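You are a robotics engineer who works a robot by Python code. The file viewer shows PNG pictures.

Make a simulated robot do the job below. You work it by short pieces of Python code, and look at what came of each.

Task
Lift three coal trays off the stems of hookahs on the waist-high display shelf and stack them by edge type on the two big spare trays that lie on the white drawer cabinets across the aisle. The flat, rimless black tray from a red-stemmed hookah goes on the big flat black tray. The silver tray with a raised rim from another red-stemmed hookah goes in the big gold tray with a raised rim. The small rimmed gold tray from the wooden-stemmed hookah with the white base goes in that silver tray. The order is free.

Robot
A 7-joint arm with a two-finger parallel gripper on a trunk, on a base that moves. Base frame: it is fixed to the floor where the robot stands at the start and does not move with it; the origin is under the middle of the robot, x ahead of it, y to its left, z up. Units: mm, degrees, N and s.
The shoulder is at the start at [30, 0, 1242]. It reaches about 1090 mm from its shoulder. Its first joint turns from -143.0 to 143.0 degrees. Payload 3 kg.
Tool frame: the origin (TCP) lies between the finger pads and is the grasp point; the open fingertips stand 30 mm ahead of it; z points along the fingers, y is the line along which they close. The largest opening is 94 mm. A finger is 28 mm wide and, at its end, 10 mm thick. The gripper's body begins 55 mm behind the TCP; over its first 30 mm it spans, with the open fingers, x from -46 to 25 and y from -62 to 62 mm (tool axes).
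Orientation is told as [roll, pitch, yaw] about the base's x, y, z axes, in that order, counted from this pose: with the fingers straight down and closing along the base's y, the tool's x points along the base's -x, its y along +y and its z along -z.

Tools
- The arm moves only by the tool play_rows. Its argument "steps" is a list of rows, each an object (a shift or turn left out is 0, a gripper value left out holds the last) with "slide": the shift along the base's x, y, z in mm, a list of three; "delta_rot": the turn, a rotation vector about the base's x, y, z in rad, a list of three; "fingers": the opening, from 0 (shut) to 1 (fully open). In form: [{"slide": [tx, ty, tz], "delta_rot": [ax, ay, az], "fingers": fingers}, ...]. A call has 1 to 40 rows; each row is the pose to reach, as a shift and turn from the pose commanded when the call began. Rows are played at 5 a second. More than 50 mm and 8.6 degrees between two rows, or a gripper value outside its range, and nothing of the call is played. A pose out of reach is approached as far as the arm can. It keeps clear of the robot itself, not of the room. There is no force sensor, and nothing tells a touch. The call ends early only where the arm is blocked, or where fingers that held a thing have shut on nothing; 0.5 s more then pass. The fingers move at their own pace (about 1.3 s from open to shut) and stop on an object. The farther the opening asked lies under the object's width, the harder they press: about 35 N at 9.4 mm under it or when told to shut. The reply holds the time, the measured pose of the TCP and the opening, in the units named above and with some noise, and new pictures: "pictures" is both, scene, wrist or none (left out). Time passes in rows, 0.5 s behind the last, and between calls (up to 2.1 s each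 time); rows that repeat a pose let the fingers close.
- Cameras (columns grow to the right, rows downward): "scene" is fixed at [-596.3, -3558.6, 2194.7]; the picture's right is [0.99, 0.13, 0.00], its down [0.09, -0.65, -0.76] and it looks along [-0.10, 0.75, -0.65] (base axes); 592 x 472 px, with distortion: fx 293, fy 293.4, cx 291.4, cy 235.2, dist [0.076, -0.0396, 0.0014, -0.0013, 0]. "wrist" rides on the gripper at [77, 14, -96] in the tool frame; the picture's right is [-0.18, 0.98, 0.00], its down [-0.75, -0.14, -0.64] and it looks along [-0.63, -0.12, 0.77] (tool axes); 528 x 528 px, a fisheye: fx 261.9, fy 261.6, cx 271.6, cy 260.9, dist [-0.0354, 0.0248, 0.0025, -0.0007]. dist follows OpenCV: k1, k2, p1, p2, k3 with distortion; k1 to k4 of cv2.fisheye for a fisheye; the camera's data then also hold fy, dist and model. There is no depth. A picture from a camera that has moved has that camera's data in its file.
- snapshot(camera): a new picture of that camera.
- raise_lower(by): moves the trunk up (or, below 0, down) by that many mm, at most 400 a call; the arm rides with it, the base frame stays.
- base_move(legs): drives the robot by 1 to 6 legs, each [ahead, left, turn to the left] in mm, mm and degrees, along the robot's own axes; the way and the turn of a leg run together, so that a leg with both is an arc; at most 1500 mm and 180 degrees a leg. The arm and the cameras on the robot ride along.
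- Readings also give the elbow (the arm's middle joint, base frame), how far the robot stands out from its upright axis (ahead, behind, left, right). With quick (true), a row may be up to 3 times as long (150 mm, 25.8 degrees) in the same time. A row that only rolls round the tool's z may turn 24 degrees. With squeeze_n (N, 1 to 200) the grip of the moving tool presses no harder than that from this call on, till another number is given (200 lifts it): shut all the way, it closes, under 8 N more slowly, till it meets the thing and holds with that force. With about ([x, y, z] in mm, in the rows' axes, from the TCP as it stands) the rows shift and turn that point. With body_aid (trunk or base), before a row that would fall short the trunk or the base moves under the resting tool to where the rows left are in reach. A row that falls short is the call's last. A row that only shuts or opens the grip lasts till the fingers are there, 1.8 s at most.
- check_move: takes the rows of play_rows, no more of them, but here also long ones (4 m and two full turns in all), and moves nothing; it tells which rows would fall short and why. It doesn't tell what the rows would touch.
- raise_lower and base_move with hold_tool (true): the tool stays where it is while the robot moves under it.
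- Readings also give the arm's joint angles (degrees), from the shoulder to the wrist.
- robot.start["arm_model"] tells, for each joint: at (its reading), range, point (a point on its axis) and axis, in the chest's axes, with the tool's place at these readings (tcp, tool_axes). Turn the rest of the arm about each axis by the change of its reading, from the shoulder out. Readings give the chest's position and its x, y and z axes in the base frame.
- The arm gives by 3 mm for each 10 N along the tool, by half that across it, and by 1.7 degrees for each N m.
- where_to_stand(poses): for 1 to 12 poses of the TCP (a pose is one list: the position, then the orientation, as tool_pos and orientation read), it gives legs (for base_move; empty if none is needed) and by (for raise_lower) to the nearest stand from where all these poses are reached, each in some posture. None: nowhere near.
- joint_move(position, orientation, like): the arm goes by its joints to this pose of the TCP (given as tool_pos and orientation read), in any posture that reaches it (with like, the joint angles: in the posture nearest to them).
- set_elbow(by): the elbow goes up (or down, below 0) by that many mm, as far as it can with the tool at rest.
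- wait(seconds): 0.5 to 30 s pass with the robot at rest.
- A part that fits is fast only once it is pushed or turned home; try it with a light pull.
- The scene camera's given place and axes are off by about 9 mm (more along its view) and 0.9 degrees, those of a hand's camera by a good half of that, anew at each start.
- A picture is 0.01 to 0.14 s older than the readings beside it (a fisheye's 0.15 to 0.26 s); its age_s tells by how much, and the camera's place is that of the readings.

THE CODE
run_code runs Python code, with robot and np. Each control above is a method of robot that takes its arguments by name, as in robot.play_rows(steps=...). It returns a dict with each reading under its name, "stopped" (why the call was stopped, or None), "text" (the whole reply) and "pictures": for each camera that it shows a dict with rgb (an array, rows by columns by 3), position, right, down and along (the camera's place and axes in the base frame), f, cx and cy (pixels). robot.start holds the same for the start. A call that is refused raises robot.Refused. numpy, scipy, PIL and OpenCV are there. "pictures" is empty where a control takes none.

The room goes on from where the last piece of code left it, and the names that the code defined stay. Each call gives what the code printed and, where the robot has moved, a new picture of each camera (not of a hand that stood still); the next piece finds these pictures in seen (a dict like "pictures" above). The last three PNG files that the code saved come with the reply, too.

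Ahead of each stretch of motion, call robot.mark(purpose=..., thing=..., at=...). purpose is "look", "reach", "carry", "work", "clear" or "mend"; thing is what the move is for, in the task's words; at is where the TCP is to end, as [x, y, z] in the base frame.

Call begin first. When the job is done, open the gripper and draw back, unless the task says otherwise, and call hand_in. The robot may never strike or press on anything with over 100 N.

Request:
begin()

```text
The code runs in /workdir/runs/start0.
time_s: 0.0
tool_pos: [234.7, 317.8, 1620.3]
orientation: [-0.1, 0.1, -0.1]
width: 94.2
joint angles: [-53.3, 2.2, -1.7, 14.4, 3.9, 38.6, 55.4]
elbow: [103.4, 129.5, 1826.9]
trunk travel left (down, up): [-334.0, 56.0]
robot x, y, heading: [1.3, -2.0, -0.1]
stands out: [301.0, 294.0, 387.0, 266.0]
chest position: [0.9, 3.6, 1326.8]
chest axes: [[1.0, 0.0, -0.0009], [0.0, 1.0, -0.0021], [0.0009, 0.0021, 1.0]]
at 0 s; pictures: scene, wrist
```

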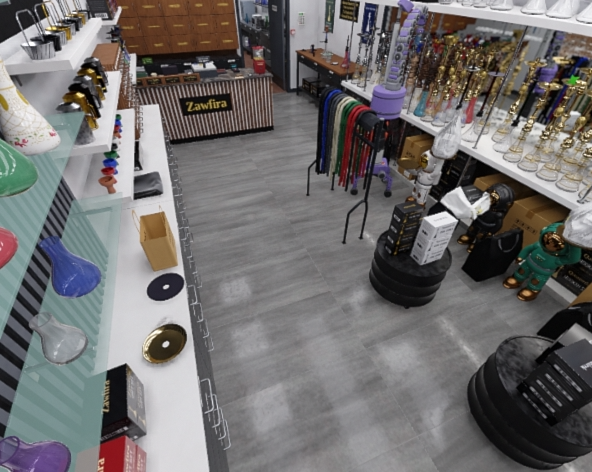

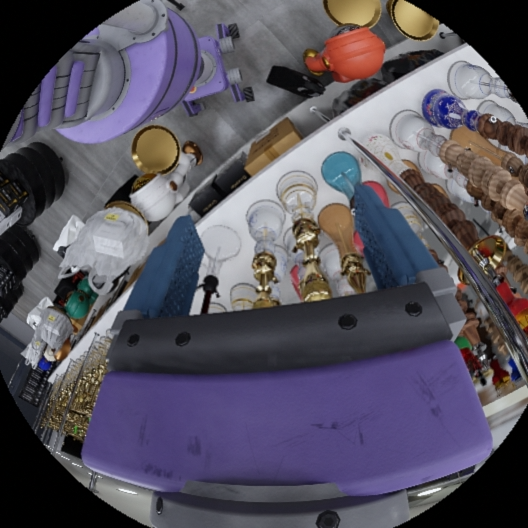

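```python
import numpy as np, cv2
from PIL import Image
s=robot.start
for k,v in s.items():
    if k!='pictures': print(k,':',v)
for c,p in s['pictures'].items():
    print(c,{k:v for k,v in p.items() if k!='rgb'})
Image.fromarray(s['pictures']['scene']['rgb']).resize((592*3,472*3),Image.LANCZOS).save('scene0.png')
Image.fromarray(s['pictures']['wrist']['rgb']).resize((528*3,528*3),Image.LANCZOS).save('wrist0.png')
```

```text
stopped : None
text : time_s: 0.0
tool_pos: [234.7, 317.8, 1620.3]
orientation: [-0.1, 0.1, -0.1]
width: 94.2
joint angles: [-53.3, 2.2, -1.7, 14.4, 3.9, 38.6, 55.4]
elbow: [103.4, 129.5, 1826.9]
trunk travel left (down, up): [-334.0, 56.0]
robot x, y, heading: [1.3, -2.0, -0.1]
stands out: [301.0, 294.0, 387.0, 266.0]
chest position: [0.9, 3.6, 1326.8]
chest axes: [[1.0, 0.0, -0.0009], [0.0, 1.0, -0.0021], [0.0009, 0.0021, 1.0]]
time_s : 0.0
tool_pos : [234.7, 317.8, 1620.3]
orientation : [-0.1, 0.1, -0.1]
width : 94.2
joint angles : [-53.3, 2.2, -1.7, 14.4, 3.9, 38.6, 55.4]
elbow : [103.4, 129.5, 1826.9]
trunk travel left (down, up) : [-334.0, 56.0]
robot x, y, heading : [1.3, -2.0, -0.1]
stands out : [301.0, 294.0, 387.0, 266.0]
chest position : [0.9, 3.6, 1326.8]
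chest axes : [[1.0, 0.0, -0.0009], [0.0, 1.0, -0.0021], [0.0009, 0.0021, 1.0]]
arm_model : {'at': [-53.32, 2.23, -1.74, 14.38, 3.89, 38.56, 55.44], 'range': [[-141.0, 141.0], [-24.0, 37.0], [-36.0, 36.0], [-17.0, 37.0], [-164.0, 164.0], [-39.0, 39.0], [-172.0, 172.0]], 'point': [[28.9, -2.6, -84.1], [33.5, 3.3, 137.0], [41.2, 17.0, 272.4], [103.2, 124.9, 503.1], [138.1, 175.4, 532.9], [231.1, 310.4, 491.3], [231.2, 310.6, 431.3]], 'axis': [[0.0009, 0.0021, -1.0], [-2.406, 1.7919, 0.0017], [1.1867, 1.5935, -0.229], [-3.2188, 2.3626, -0.2394], [0.5111, 0.7406, 0.4362], [-2.47, 1.7026, 0.0036], [0.0008, 0.0032, -1.0]], 'slides': [False, False, False, False, False, False, False], 'tcp': [231.3, 311.1, 296.3], 'tool_axes': [[-1.0, 0.0003, -0.0008], [0.0003, 1.0, 0.0032], [0.0008, 0.0032, -1.0]]}
scene {'position': array([ -596.3, -3558.6,  2194.7]), 'right': array([0.9912, 0.1324, 0.    ]), 'down': array([ 0.0864, -0.6472, -0.7574]), 'along': array([-0.1003,  0.7508, -0.6529]), 'f': 293.0, 'cx': 291.4, 'cy': 235.2, 'fy': 293.4, 'dist': array([ 0.076 , -0.0396,  0.0014, -0.0013,  0.    ]), 'model': 'radial', 'age_s': 0.067}
wrist {'position': array([ 159. ,  332. , 1715.8]), 'right': array([1.854e-01, 9.826e-01, 4.000e-04]), 'down': array([ 0.7542, -0.1426,  0.6411]), 'along': array([ 0.6301, -0.1187, -0.7675]), 'f': 261.9, 'cx': 271.6, 'cy': 260.9, 'fy': 261.6, 'dist': array([-0.0354,  0.0248,  0.0025, -0.0007]), 'model': 'fisheye', 'age_s': 0.228}
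at 0 s; pictures: scene0.png, wrist0.png
```

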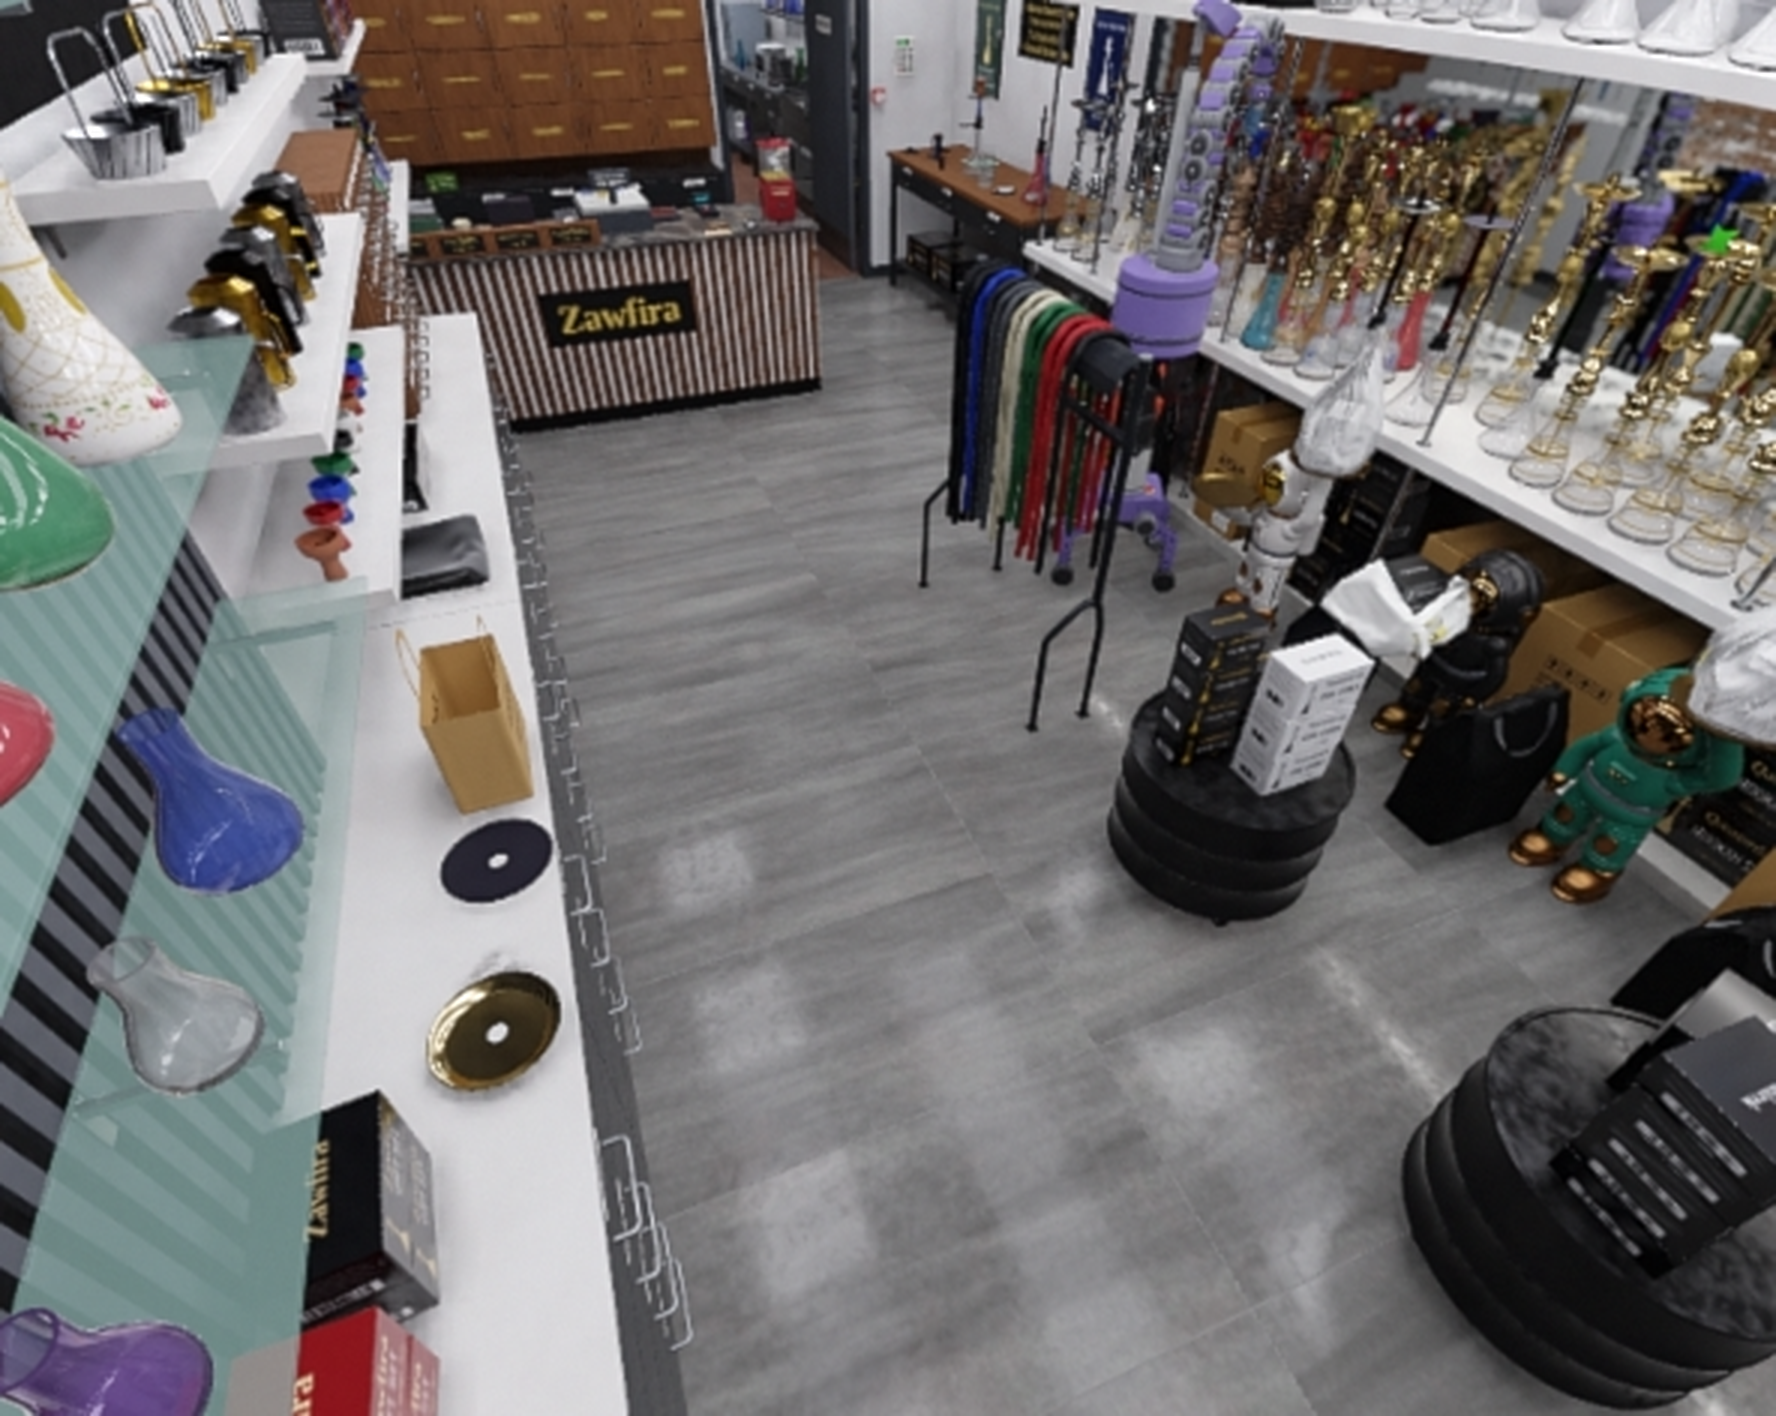

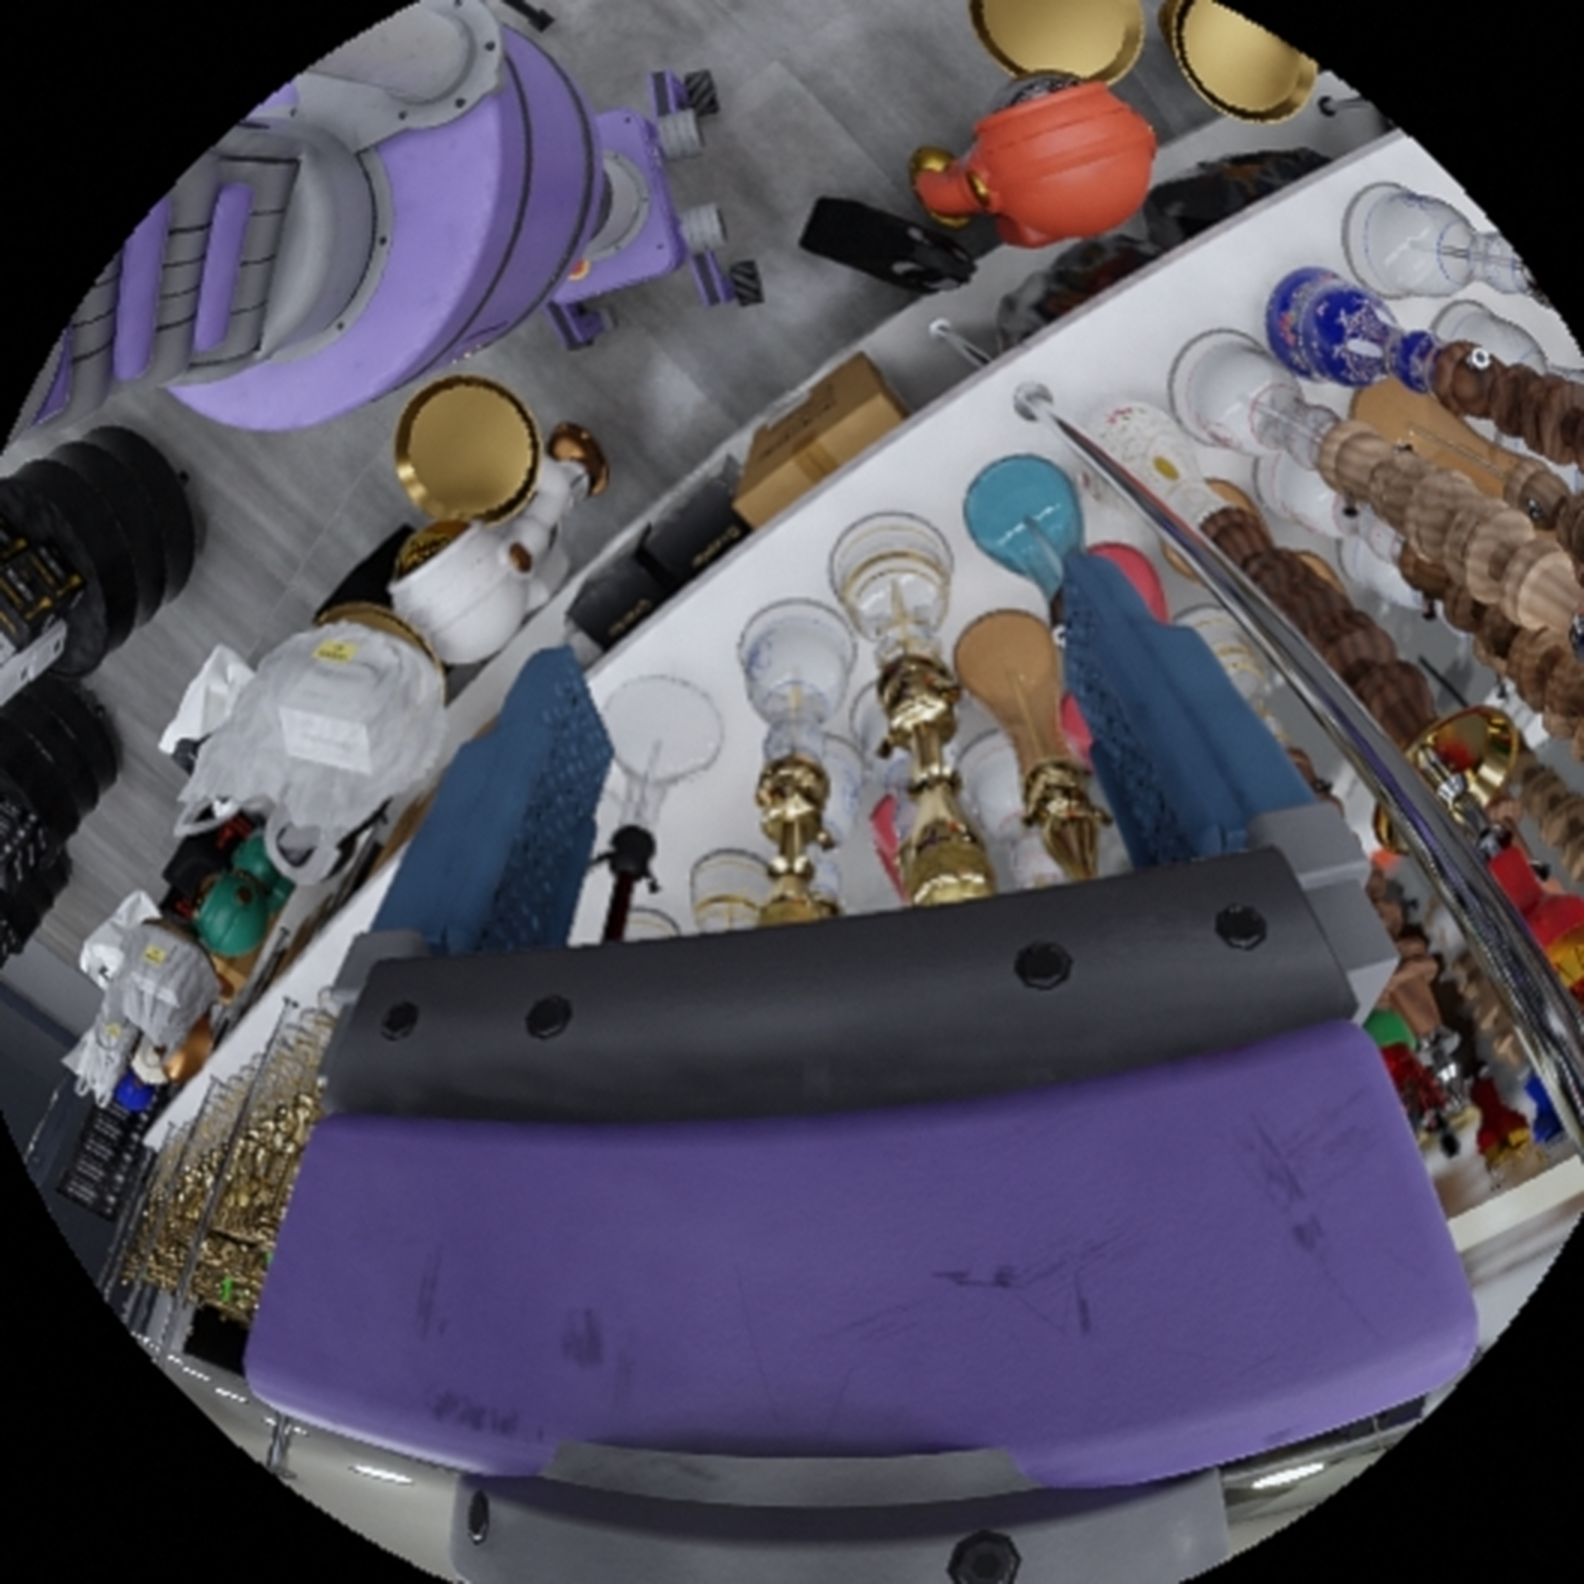

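```python
from scipy.spatial.transform import Rotation as Rot
from PIL import ImageDraw
def Kof(p): return np.array([[p['f'],0,p['cx']],[0,p.get('fy',p['f']),p['cy']],[0,0,1.]])
def Rof(p): return np.array([p['right'],p['down'],p['along']],float)
def ray(p,uv):
    uv=np.array(uv,float).reshape(-1,1,2)
    if p['model']=='fisheye':
        x=(uv[:,0,0]-p['cx'])/p['f']; y=(uv[:,0,1]-p['cy'])/p['fy']
        td=np.hypot(x,y); th=td.copy(); k=p['dist']
        for i in range(20):
            f=th*(1+k[0]*th**2+k[1]*th**4+k[2]*th**6+k[3]*th**8)-td
            df=1+3*k[0]*th**2+5*k[1]*th**4+7*k[2]*th**6+9*k[3]*th**8
            th=th-f/df
        sc=np.sin(th)/np.maximum(td,1e-9)
        d=np.stack([x*sc,y*sc,np.cos(th)],1)
    else:
        n=cv2.undistortPointsIter(uv,Kof(p),np.array(p['dist']),None,None,(3,100,1e-9))[:,0]
        d=np.c_[n,np.ones(len(n))]
    d=d@Rof(p); d/=np.linalg.norm(d,axis=1)[:,None]
    return d
def proj(p,P):
    P=np.array(P,float).reshape(-1,3)
    c=(P-p['position'])@Rof(p).T
    if p['model']=='fisheye':
        r=np.hypot(c[:,0],c[:,1]); th=np.arctan2(r,c[:,2]); k=p['dist']
        td=th*(1+k[0]*th**2+k[1]*th**4+k[2]*th**6+k[3]*th**8)
        return np.stack([p['cx']+p['f']*td*c[:,0]/np.maximum(r,1e-9),p['cy']+p['fy']*td*c[:,1]/np.maximum(r,1e-9)],1)
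    x=c[:,0]/c[:,2]; y=c[:,1]/c[:,2]; k1,k2,p1,p2,k3=p['dist']; r2=x*x+y*y
    g=1+k1*r2+k2*r2**2+k3*r2**3
    xd=x*g+2*p1*x*y+p2*(r2+2*x*x); yd=y*g+p1*(r2+2*y*y)+2*p2*x*y
    out=np.stack([p['cx']+p['f']*xd,p['cy']+p['fy']*yd],1)
    out[(c[:,2]<=0)|(r2>2.2)]=-1000
    return out
def onz(p,uv,z):
    d=ray(p,uv); t=(z-p['position'][2])/d[:,2]
    return p['position']+d*t[:,None]
def tri(obs):
    A=np.zeros((3,3));b=np.zeros(3)
    for p,uv in obs:
        d=ray(p,uv)[0]; M=np.eye(3)-np.outer(d,d); A+=M; b+=M@p['position']
    X=np.linalg.solve(A,b)
    res=[float(np.linalg.norm(proj(p,X)[0]-np.array(uv))) for p,uv in obs]
    return X,res
def crop(p,box,sc,name,grid=None):
    rgb=p['rgb'] if isinstance(p,dict) else p
    x0,y0,x1,y1=box
    im=Image.fromarray(rgb).crop(box).resize(((x1-x0)*sc,(y1-y0)*sc),Image.BICUBIC)
    if grid:
        d=ImageDraw.Draw(im)
        for x in range((x0//grid+1)*grid,x1,grid):
            X=(x-x0+.5)*sc; d.line([X,0,X,10],fill=(255,255,0)); d.text((X+2,10),str(x),fill=(255,255,0))
            for y in range((y0//grid+1)*grid,y1,grid):
                Y=(y-y0+.5)*sc; d.ellipse([X-1,Y-1,X+1,Y+1],fill=(0,255,255))
        for y in range((y0//grid+1)*grid,y1,grid):
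            Y=(y-y0+.5)*sc; d.line([0,Y,10,Y],fill=(255,255,0)); d.text((12,Y-5),str(y),fill=(255,255,0))
    if name: im.save(name)
    return im
np.set_printoptions(precision=1,suppress=True,linewidth=150)
S0=s['pictures']['scene']; W0=s['pictures']['wrist']
def avgsnap(cam,n=6):
    ps=[robot.snapshot(camera=cam)['pictures'][cam] for i in range(n)]
    p=dict(ps[-1]); p['rgb']=np.mean([q['rgb'].astype(float) for q in ps],0).round().astype(np.uint8)
    for k in ['position','right','down','along']: p[k]=np.mean([q[k] for q in ps],0)
    return p
r=robot.snapshot(camera='scene'); print(r['text'])
crop(S0,(380,10,560,160),8,'a.png',10)
def ortho(p,z,xr,yr,res=5):
    xs=np.arange(xr[0],xr[1],res); ys=np.arange(yr[1],yr[0],-res)
    X,Y=np.meshgrid(xs,ys); uv=proj(p,np.c_[X.ravel(),Y.ravel(),np.full(X.size,z)]).astype(np.float32)
    im=cv2.remap(p['rgb'],uv[:,0].reshape(X.shape),uv[:,1].reshape(X.shape),cv2.INTER_CUBIC)
    return im
def orthoimg(p,z,xr,yr,res,step,name):
    im=Image.fromarray(ortho(p,z,xr,yr,res)); d=ImageDraw.Draw(im)
    for x in range(int(np.ceil(xr[0]/step))*step,xr[1],step):
        for y in range(int(np.ceil(yr[0]/step))*step,yr[1],step):
            X=(x-xr[0])/res;Y=(yr[1]-y)/res
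            d.ellipse([X-2,Y-2,X+2,Y+2],fill=(255,0,0)); d.text((X+3,Y),f'{x},{y}',fill=(255,255,0))
    if name: im.save(name)
    return im
orthoimg(S0,0,(-3000,2500),(-4000,2000),5,500,'b.png')
orthoimg(W0,0,(-1500,2000),(-2500,2000),4,500,'c.png')
```

```text
taken
at 0 s; pictures: a.png, b.png, c.png
```

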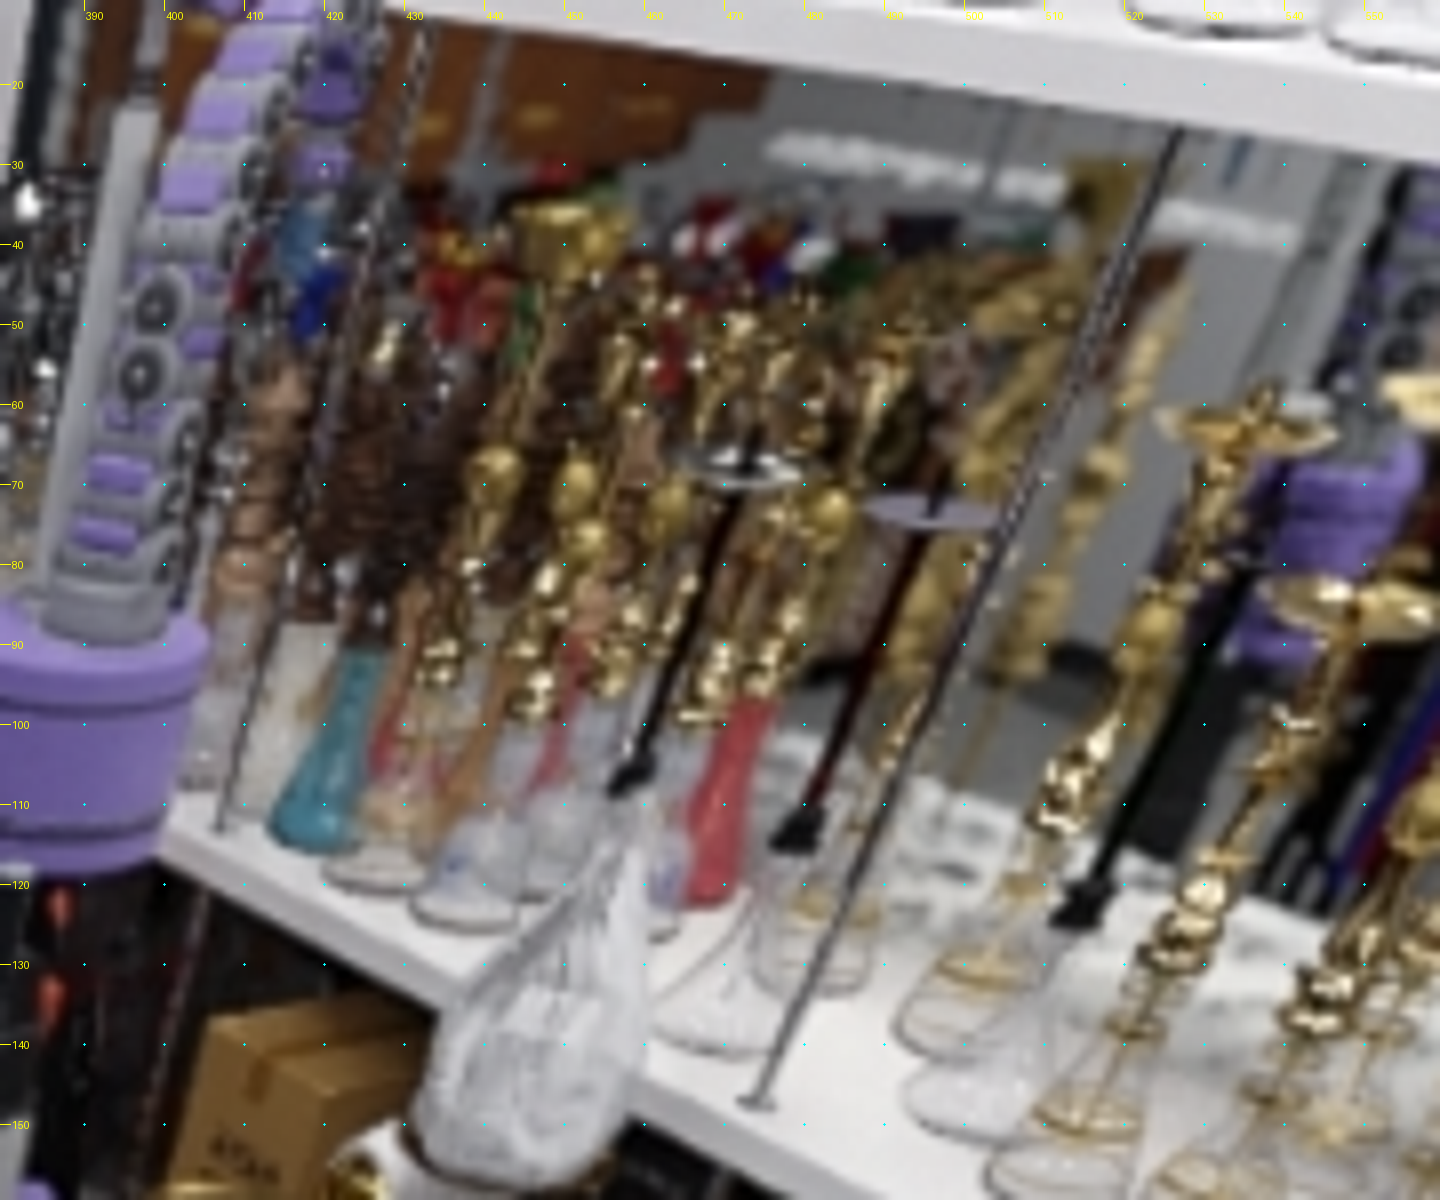

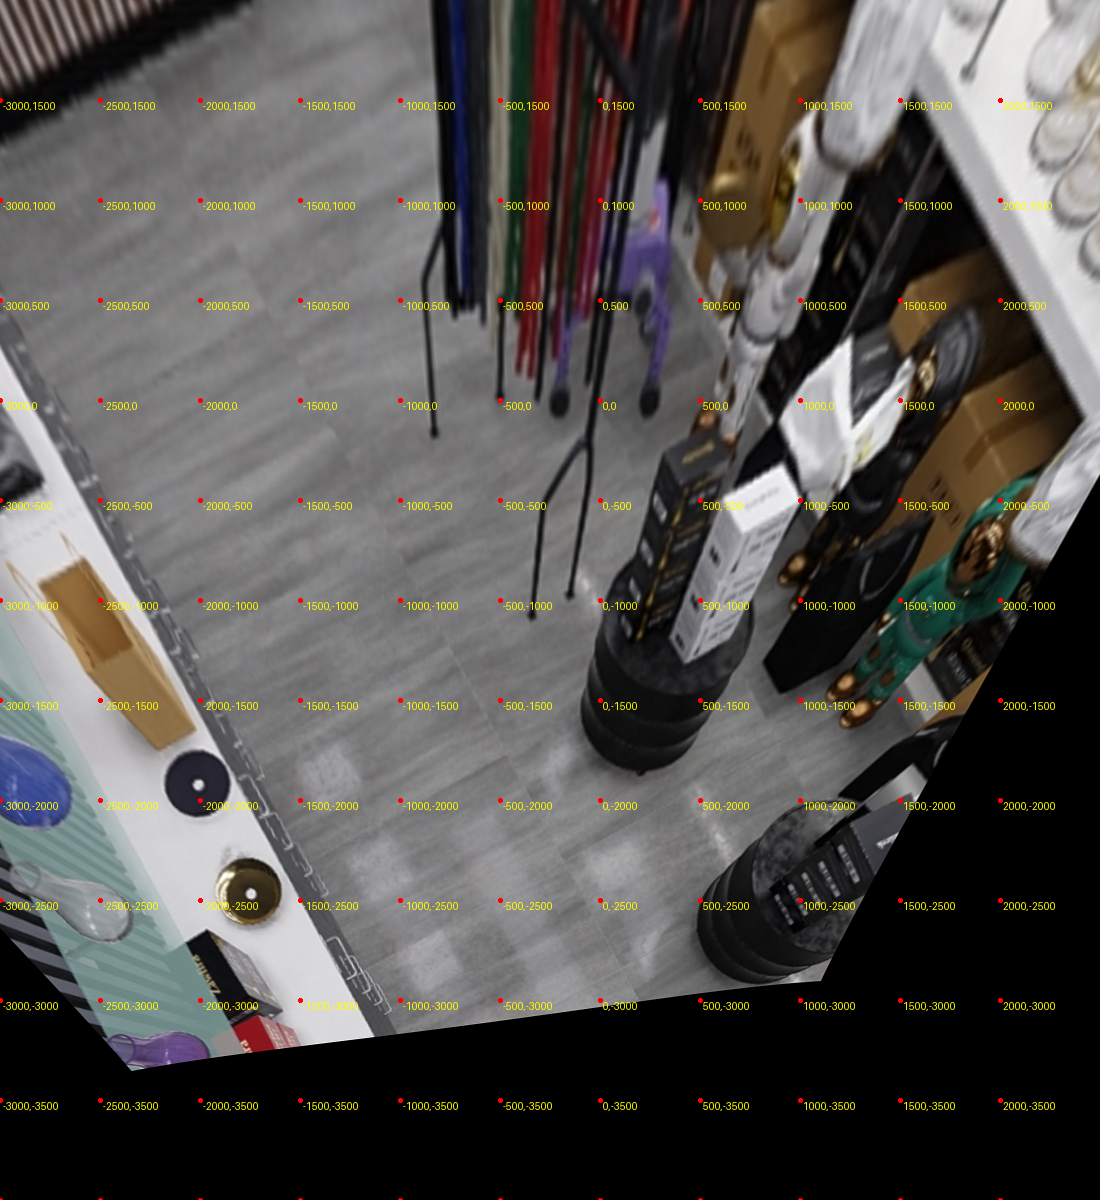

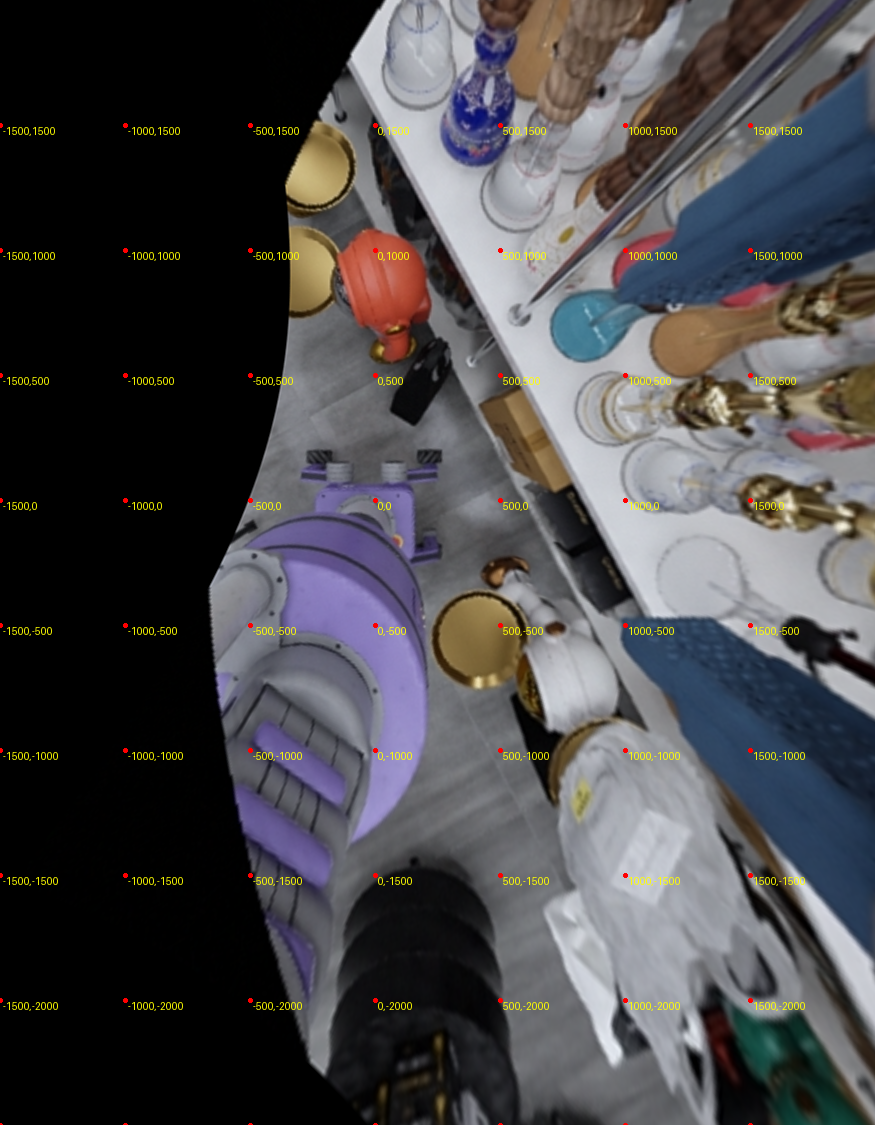

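```python
S1=avgsnap('scene',8); W1=avgsnap('wrist',8)
print(W1['position'],W0['position'])
crop(W1,(320,90,528,320),6,'a.png',10)
crop(S1,(290,70,470,260),7,'b.png',10)
crop(W1,(130,0,360,200),6,'c.png',10)
```

```text
[ 159.   332.  1715.8] [ 159.   332.  1715.8]
at 0 s; pictures: a.png, b.png, c.png
```

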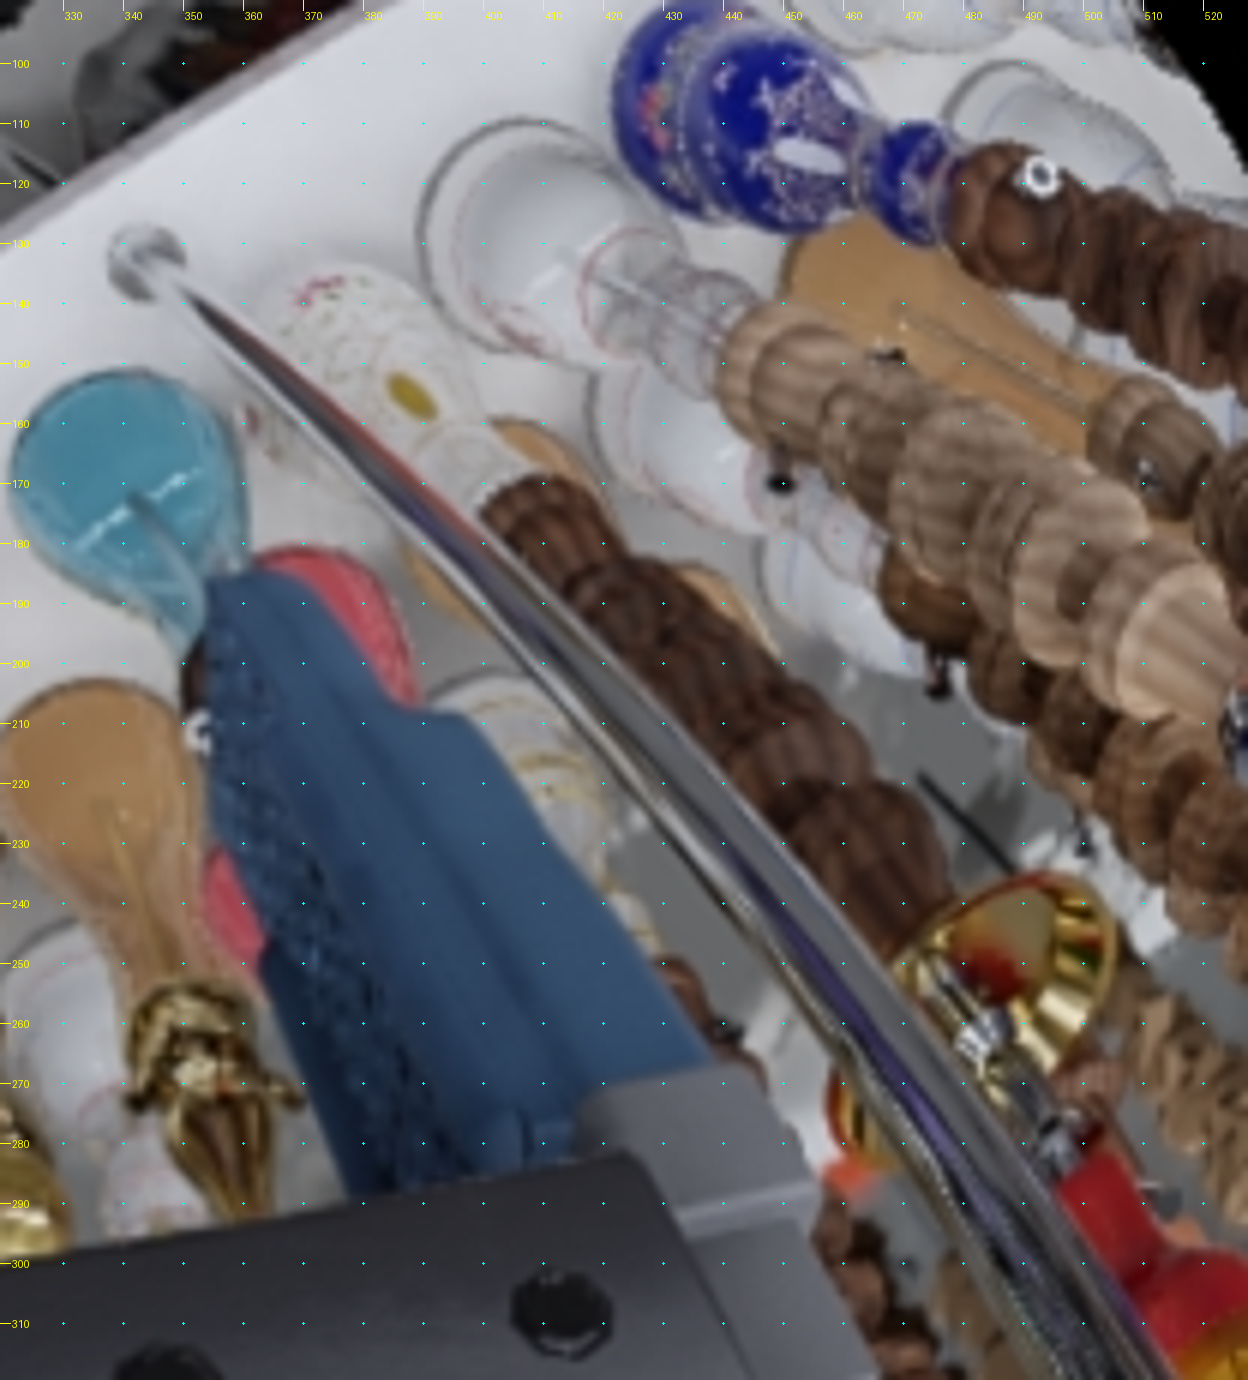

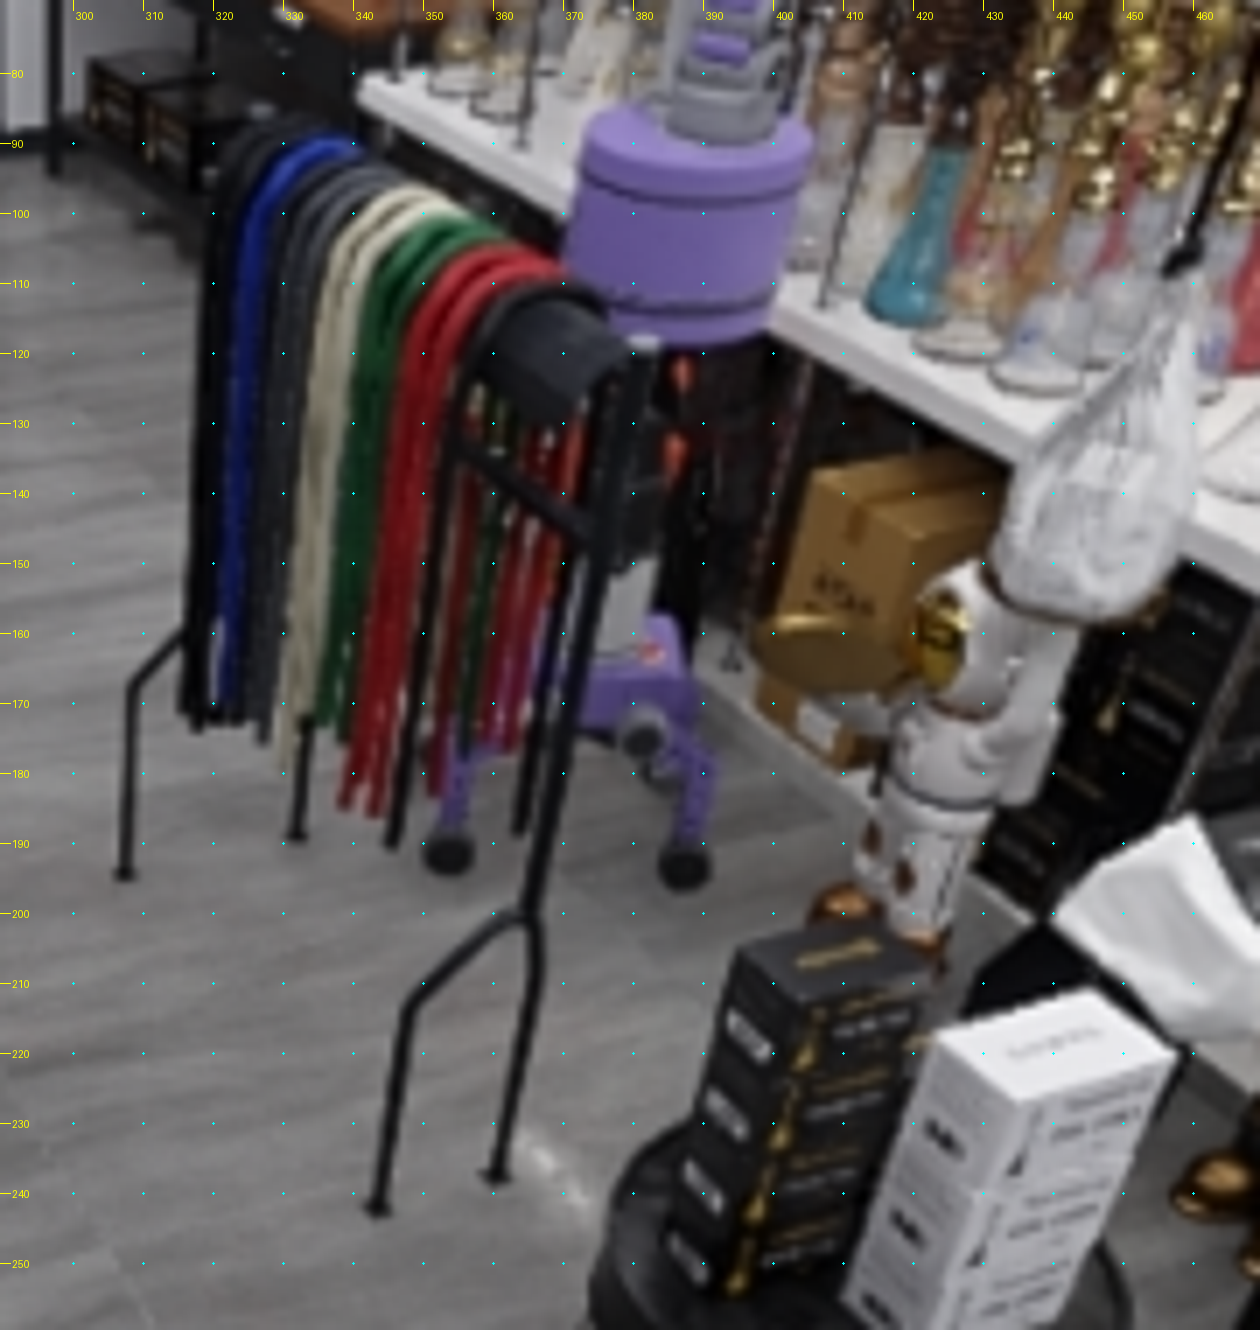

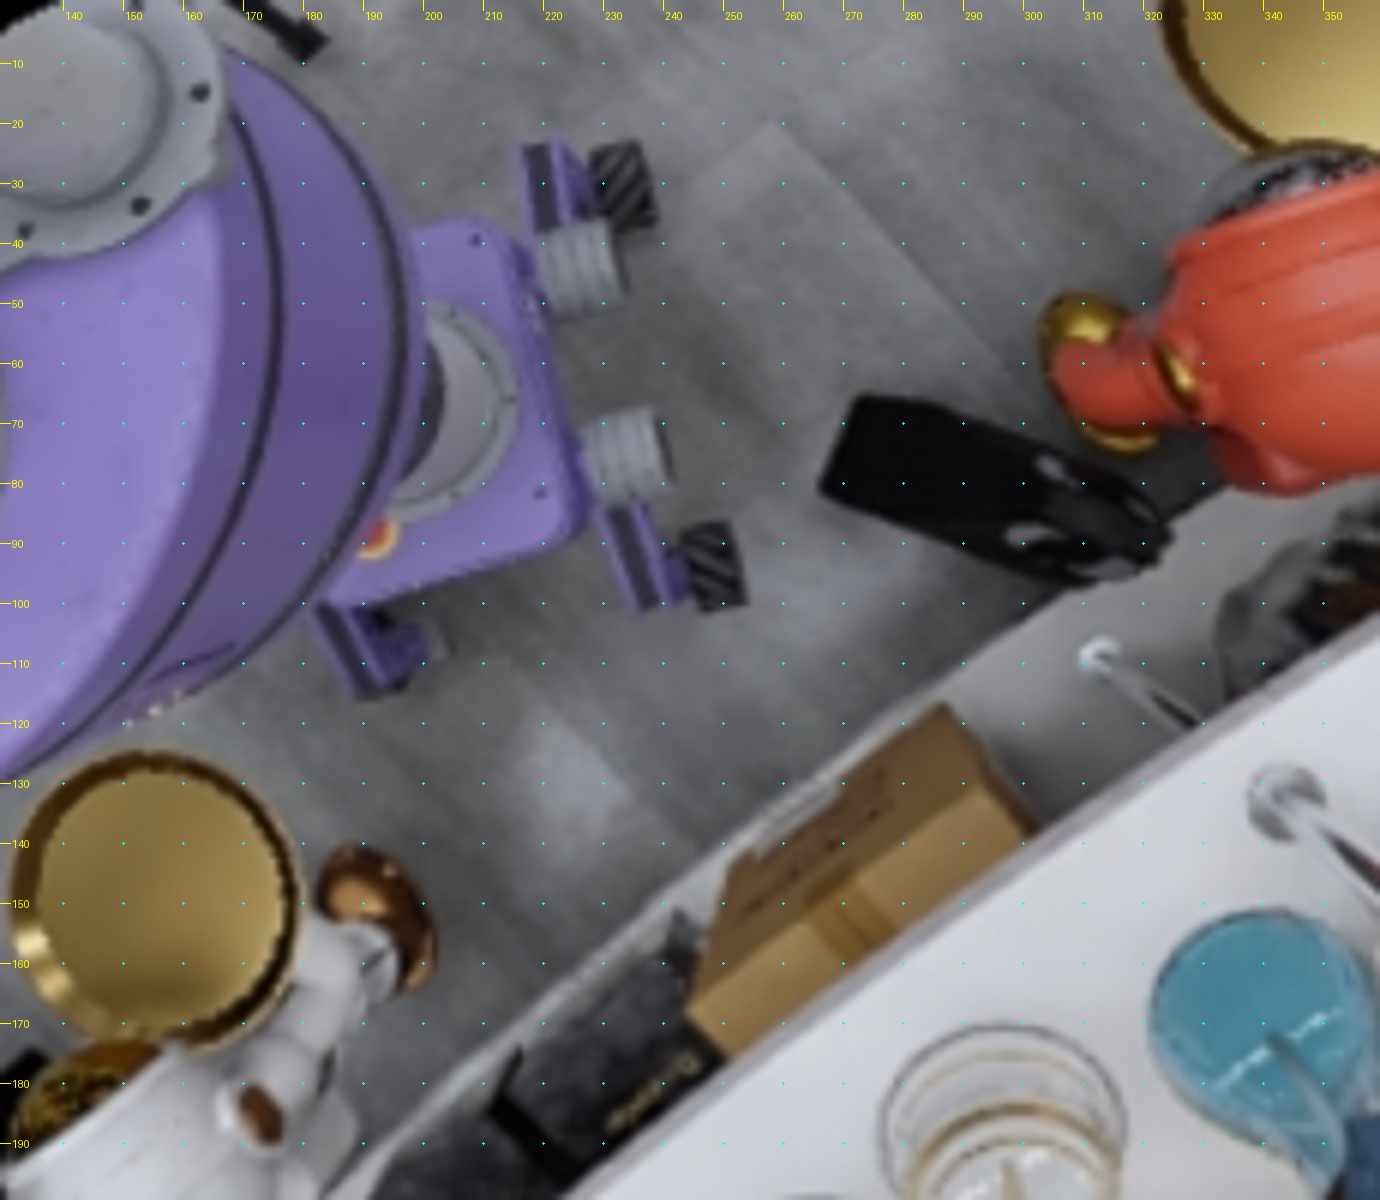

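```python
from scipy.optimize import least_squares
def adj(p,rv,dp=(0,0,0)):
    q=dict(p); R=Rot.from_rotvec(rv).as_matrix()
    for k in ['right','down','along']: q[k]=R@np.array(p[k])
    q['position']=np.array(p['position'])+np.array(dp); return q
C={'pole':((407.0,112.7),(343.8,133.2)),'polelow':((394,164.5),(312.4,108.5)),'foot':((331.8,189.3),(181.5,7.5)),
'estop':((382.6,162.6),(191,88)),'teal':((418.5,113.3),(340.5,170.5)),'gl':((426.5,118.3),(297,189)),'bl':((437.3,122.8),(265,217)),
'figtray':((410,162.7),(155.5,150)),'hub':((458,107),(210,283))}
names=list(C)
X0=np.array([tri([(S1,C[n][0]),(W1,C[n][1])])[0] for n in names]); print(X0)
def f(x):
    S=adj(S1,x[:3]); W=adj(W1,x[3:6]); X=x[6:].reshape(-1,3)
    r=[x[:3]/np.radians(.6),x[3:6]/np.radians(.33)]
    r.append((proj(S,X)-[C[n][0] for n in names]).ravel()/.6); r.append((proj(W,X)-[C[n][1] for n in names]).ravel()/1.)
    r.append([X[2,2]/5,(X[0,0]-X[1,0])/3,(X[0,1]-X[1,1])/3,(X[0,2]-X[4,2])/8,(X[0,2]-X[5,2])/8,(X[0,2]-X[6,2])/8])
    return np.concatenate(r)
o=least_squares(f,np.r_[np.zeros(6),X0.ravel()],x_scale=np.r_[[.01]*6,[10]*X0.size])
print(np.degrees(o.x[:6]).round(2).tolist(),o.fun)
for n,X in zip(names,o.x[6:].reshape(-1,3)): print(n,X)
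Srv=o.x[:3].copy(); Sc=adj(S1,Srv); Wc=adj(W1,o.x[3:6])
zs=o.x[8]
print('poles',onz(Sc,[(407,112.7),(473.9,147.2),(364,90.5),(346,80.7)],zs))
print('edge',onz(Wc,[(200,224),(260,179),(350,110),(460,48)],zs))
print('rack',onz(Sc,[(307.3,194.7),(331.8,189.3),(343.3,242.5),(360.3,237.5)],0))
print('bases',onz(Wc,[(221,242),(377,151),(408,129),(340.5,170.5)],zs), onz(Sc,[(469.5,137.5)],zs))
```

```text
[[ 357.8  529.6  885.9]
 [ 360.8  531.5  164.5]
 [-488.2  -81.9   50.2]
 [  93.2  -32.9  461.7]
 [ 490.5  506.3  889.7]
 [ 550.5  348.6  881.7]
 [ 646.8  215.8  877. ]
 [ 339.2 -250.4  583.7]
 [ 732.3   14.  1113.5]]
[-0.81, 0.23, -0.19, -0.05, 0.01, 0.16] [-1.3  0.4 -0.3 -0.2  0.   0.5  0.3 -0.5 -0.4  0.1  1.1  0.3  0.3  0.1  0.9 -0.  -0.3  0.1  0.1  0.1 -1.5 -0.  -0.2  0.1 -0.3 -0.3  0.5  0.5 -0.2
 -0.9 -0.  -0.2  0.  -0.5  0.   0.2  0.  -0.   0.2  1.2  0.   0.1 -0.1  0.1  0.2 -0.1 -0.  -0.2]
pole [374.7 545.  815.1]
polelow [374.3 544.4  78.7]
foot [-493.9 -100.7   -0.7]
estop [ 95.8 -51.8 405.2]
teal [516.5 522.5 815.6]
gl [571.8 351.5 815.5]
bl [669.6 210.2 816.4]
figtray [ 344.3 -275.2  533.8]
hub [ 753.2   -1.9 1067.3]
poles [[ 370.7  535.2  815.1]
 [ 884.  -428.9  815.1]
 [-128.6 1448.1  815.1]
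 [-399.3 1965.3  815.1]]
edge [[ 648.9  -61.   815.1]
 [ 506.6  223.7  815.1]
 [ 292.5  576.3  815.1]
 [  40.  1042.8  815.1]]
rack [[ -823.1  -268.6     0. ]
 [ -502.7   -98.2     0. ]
 [ -349.  -1152.3     0. ]
 [ -161.9 -1046.6     0. ]]
bases [[755.2  -0.1 815.1]
 [453.5 668.7 815.1]
 [371.3 799.  815.1]
 [518.6 522.2 815.1]] [[ 912.8 -186.2  815.1]]
at 0 s; pictures: none, as the robot has not moved
```

```python
A=np.radians(28.2); U=np.array([np.cos(A),np.sin(A),0]); V=np.array([-np.sin(A),np.cos(A),0]); Z=np.array([0,0,1.])
RM=np.array([U,V,Z])
def toR(P): return np.array(P,float)@RM.T
def toB(P): return np.array(P,float)@RM
def onvert(p,uv,xy):
    d=ray(p,uv)[0]; t=((np.array(xy)-p['position'][:2])@d[:2])/(d[:2]@d[:2]); return p['position']+t*d
def onplane(p,uv,n,c):
    d=ray(p,uv); t=(c-p['position']@n)/(d@n); return p['position']+d*t[:,None]
a=onvert(Sc,(472.7,68),(754,-1)); print('silver',a,toR(a), onz(Sc,[(466,68),(479.7,68.3)],a[2]), onvert(Sc,(474,63),(754,-1)))
b=onvert(Sc,(496,73.3),(913,-186)); print('black',b,toR(b), onz(Sc,[(487.3,73),(504.3,73.6)],b[2]),onvert(Sc,(497.5,67),(913,-186)))
for uv in [(474,252),(484,263),(497,282),(500,287),(527,318),(486,254)]:
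    print('gold',uv,onvert(Wc,uv,(453.5,668.7)))
print('upper shelf',toR(onplane(Sc,[(430,11),(560,29.5),(560,20)],U,540)))
def orthoR(p,z,ur,vr,res,step,name):
    us=np.arange(ur[0],ur[1],res); vs=np.arange(vr[1],vr[0],-res)
    X,Y=np.meshgrid(us,vs); uv=proj(p,toB(np.c_[X.ravel(),Y.ravel(),np.full(X.size,z)])).astype(np.float32)
    im=Image.fromarray(cv2.remap(p['rgb'],uv[:,0].reshape(X.shape),uv[:,1].reshape(X.shape),cv2.INTER_CUBIC)); d=ImageDraw.Draw(im)
    for x in range(int(np.ceil(ur[0]/step))*step,int(ur[1]),step):
        for y in range(int(np.ceil(vr[0]/step))*step,int(vr[1]),step):
            X=(x-ur[0])/res;Y=(vr[1]-y)/res
            d.ellipse([X-2,Y-2,X+2,Y+2],fill=(255,0,0)); d.text((X+3,Y),f'{x},{y}',fill=(255,255,0))
    if name: im.save(name)
    return im
orthoR(Sc,0,(-3000,1200),(-3500,3000),5,500,'a.png')
crop(S1,(90,190,250,472),5,'b.png',10)
crop(S1,(125,260,205,375),12,'c.png',10)
```

```text
silver [ 758.1   -2.6 1439.1] [ 666.9 -360.5 1439.1] [[ 694.5   -6.  1439.1]
 [ 820.7  -11.1 1439.1]] [ 754.    -1.  1482.1]
black [ 911.2 -185.2 1436.5] [ 715.5 -593.8 1436.5] [[ 836.3 -179.3 1436.5]
 [ 982.1 -190.8 1436.5]] [ 903.4 -181.7 1488.3]
gold (474, 252) [ 458.2  664.5 1410.1]
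gold (484, 263) [ 456.6  665.9 1444.3]
gold (497, 282) [ 457.9  664.8 1492.5]
gold (500, 287) [ 458.5  664.2 1503.9]
gold (527, 318) [ 452.   670.  1579.5]
gold (486, 254) [ 446.   675.  1433.2]
upper shelf [[  540.    296.5  1845.7]
 [  540.  -1095.4  1853.3]
 [  540.  -1065.2  1908.3]]
at 0 s; pictures: a.png, b.png, c.png
```

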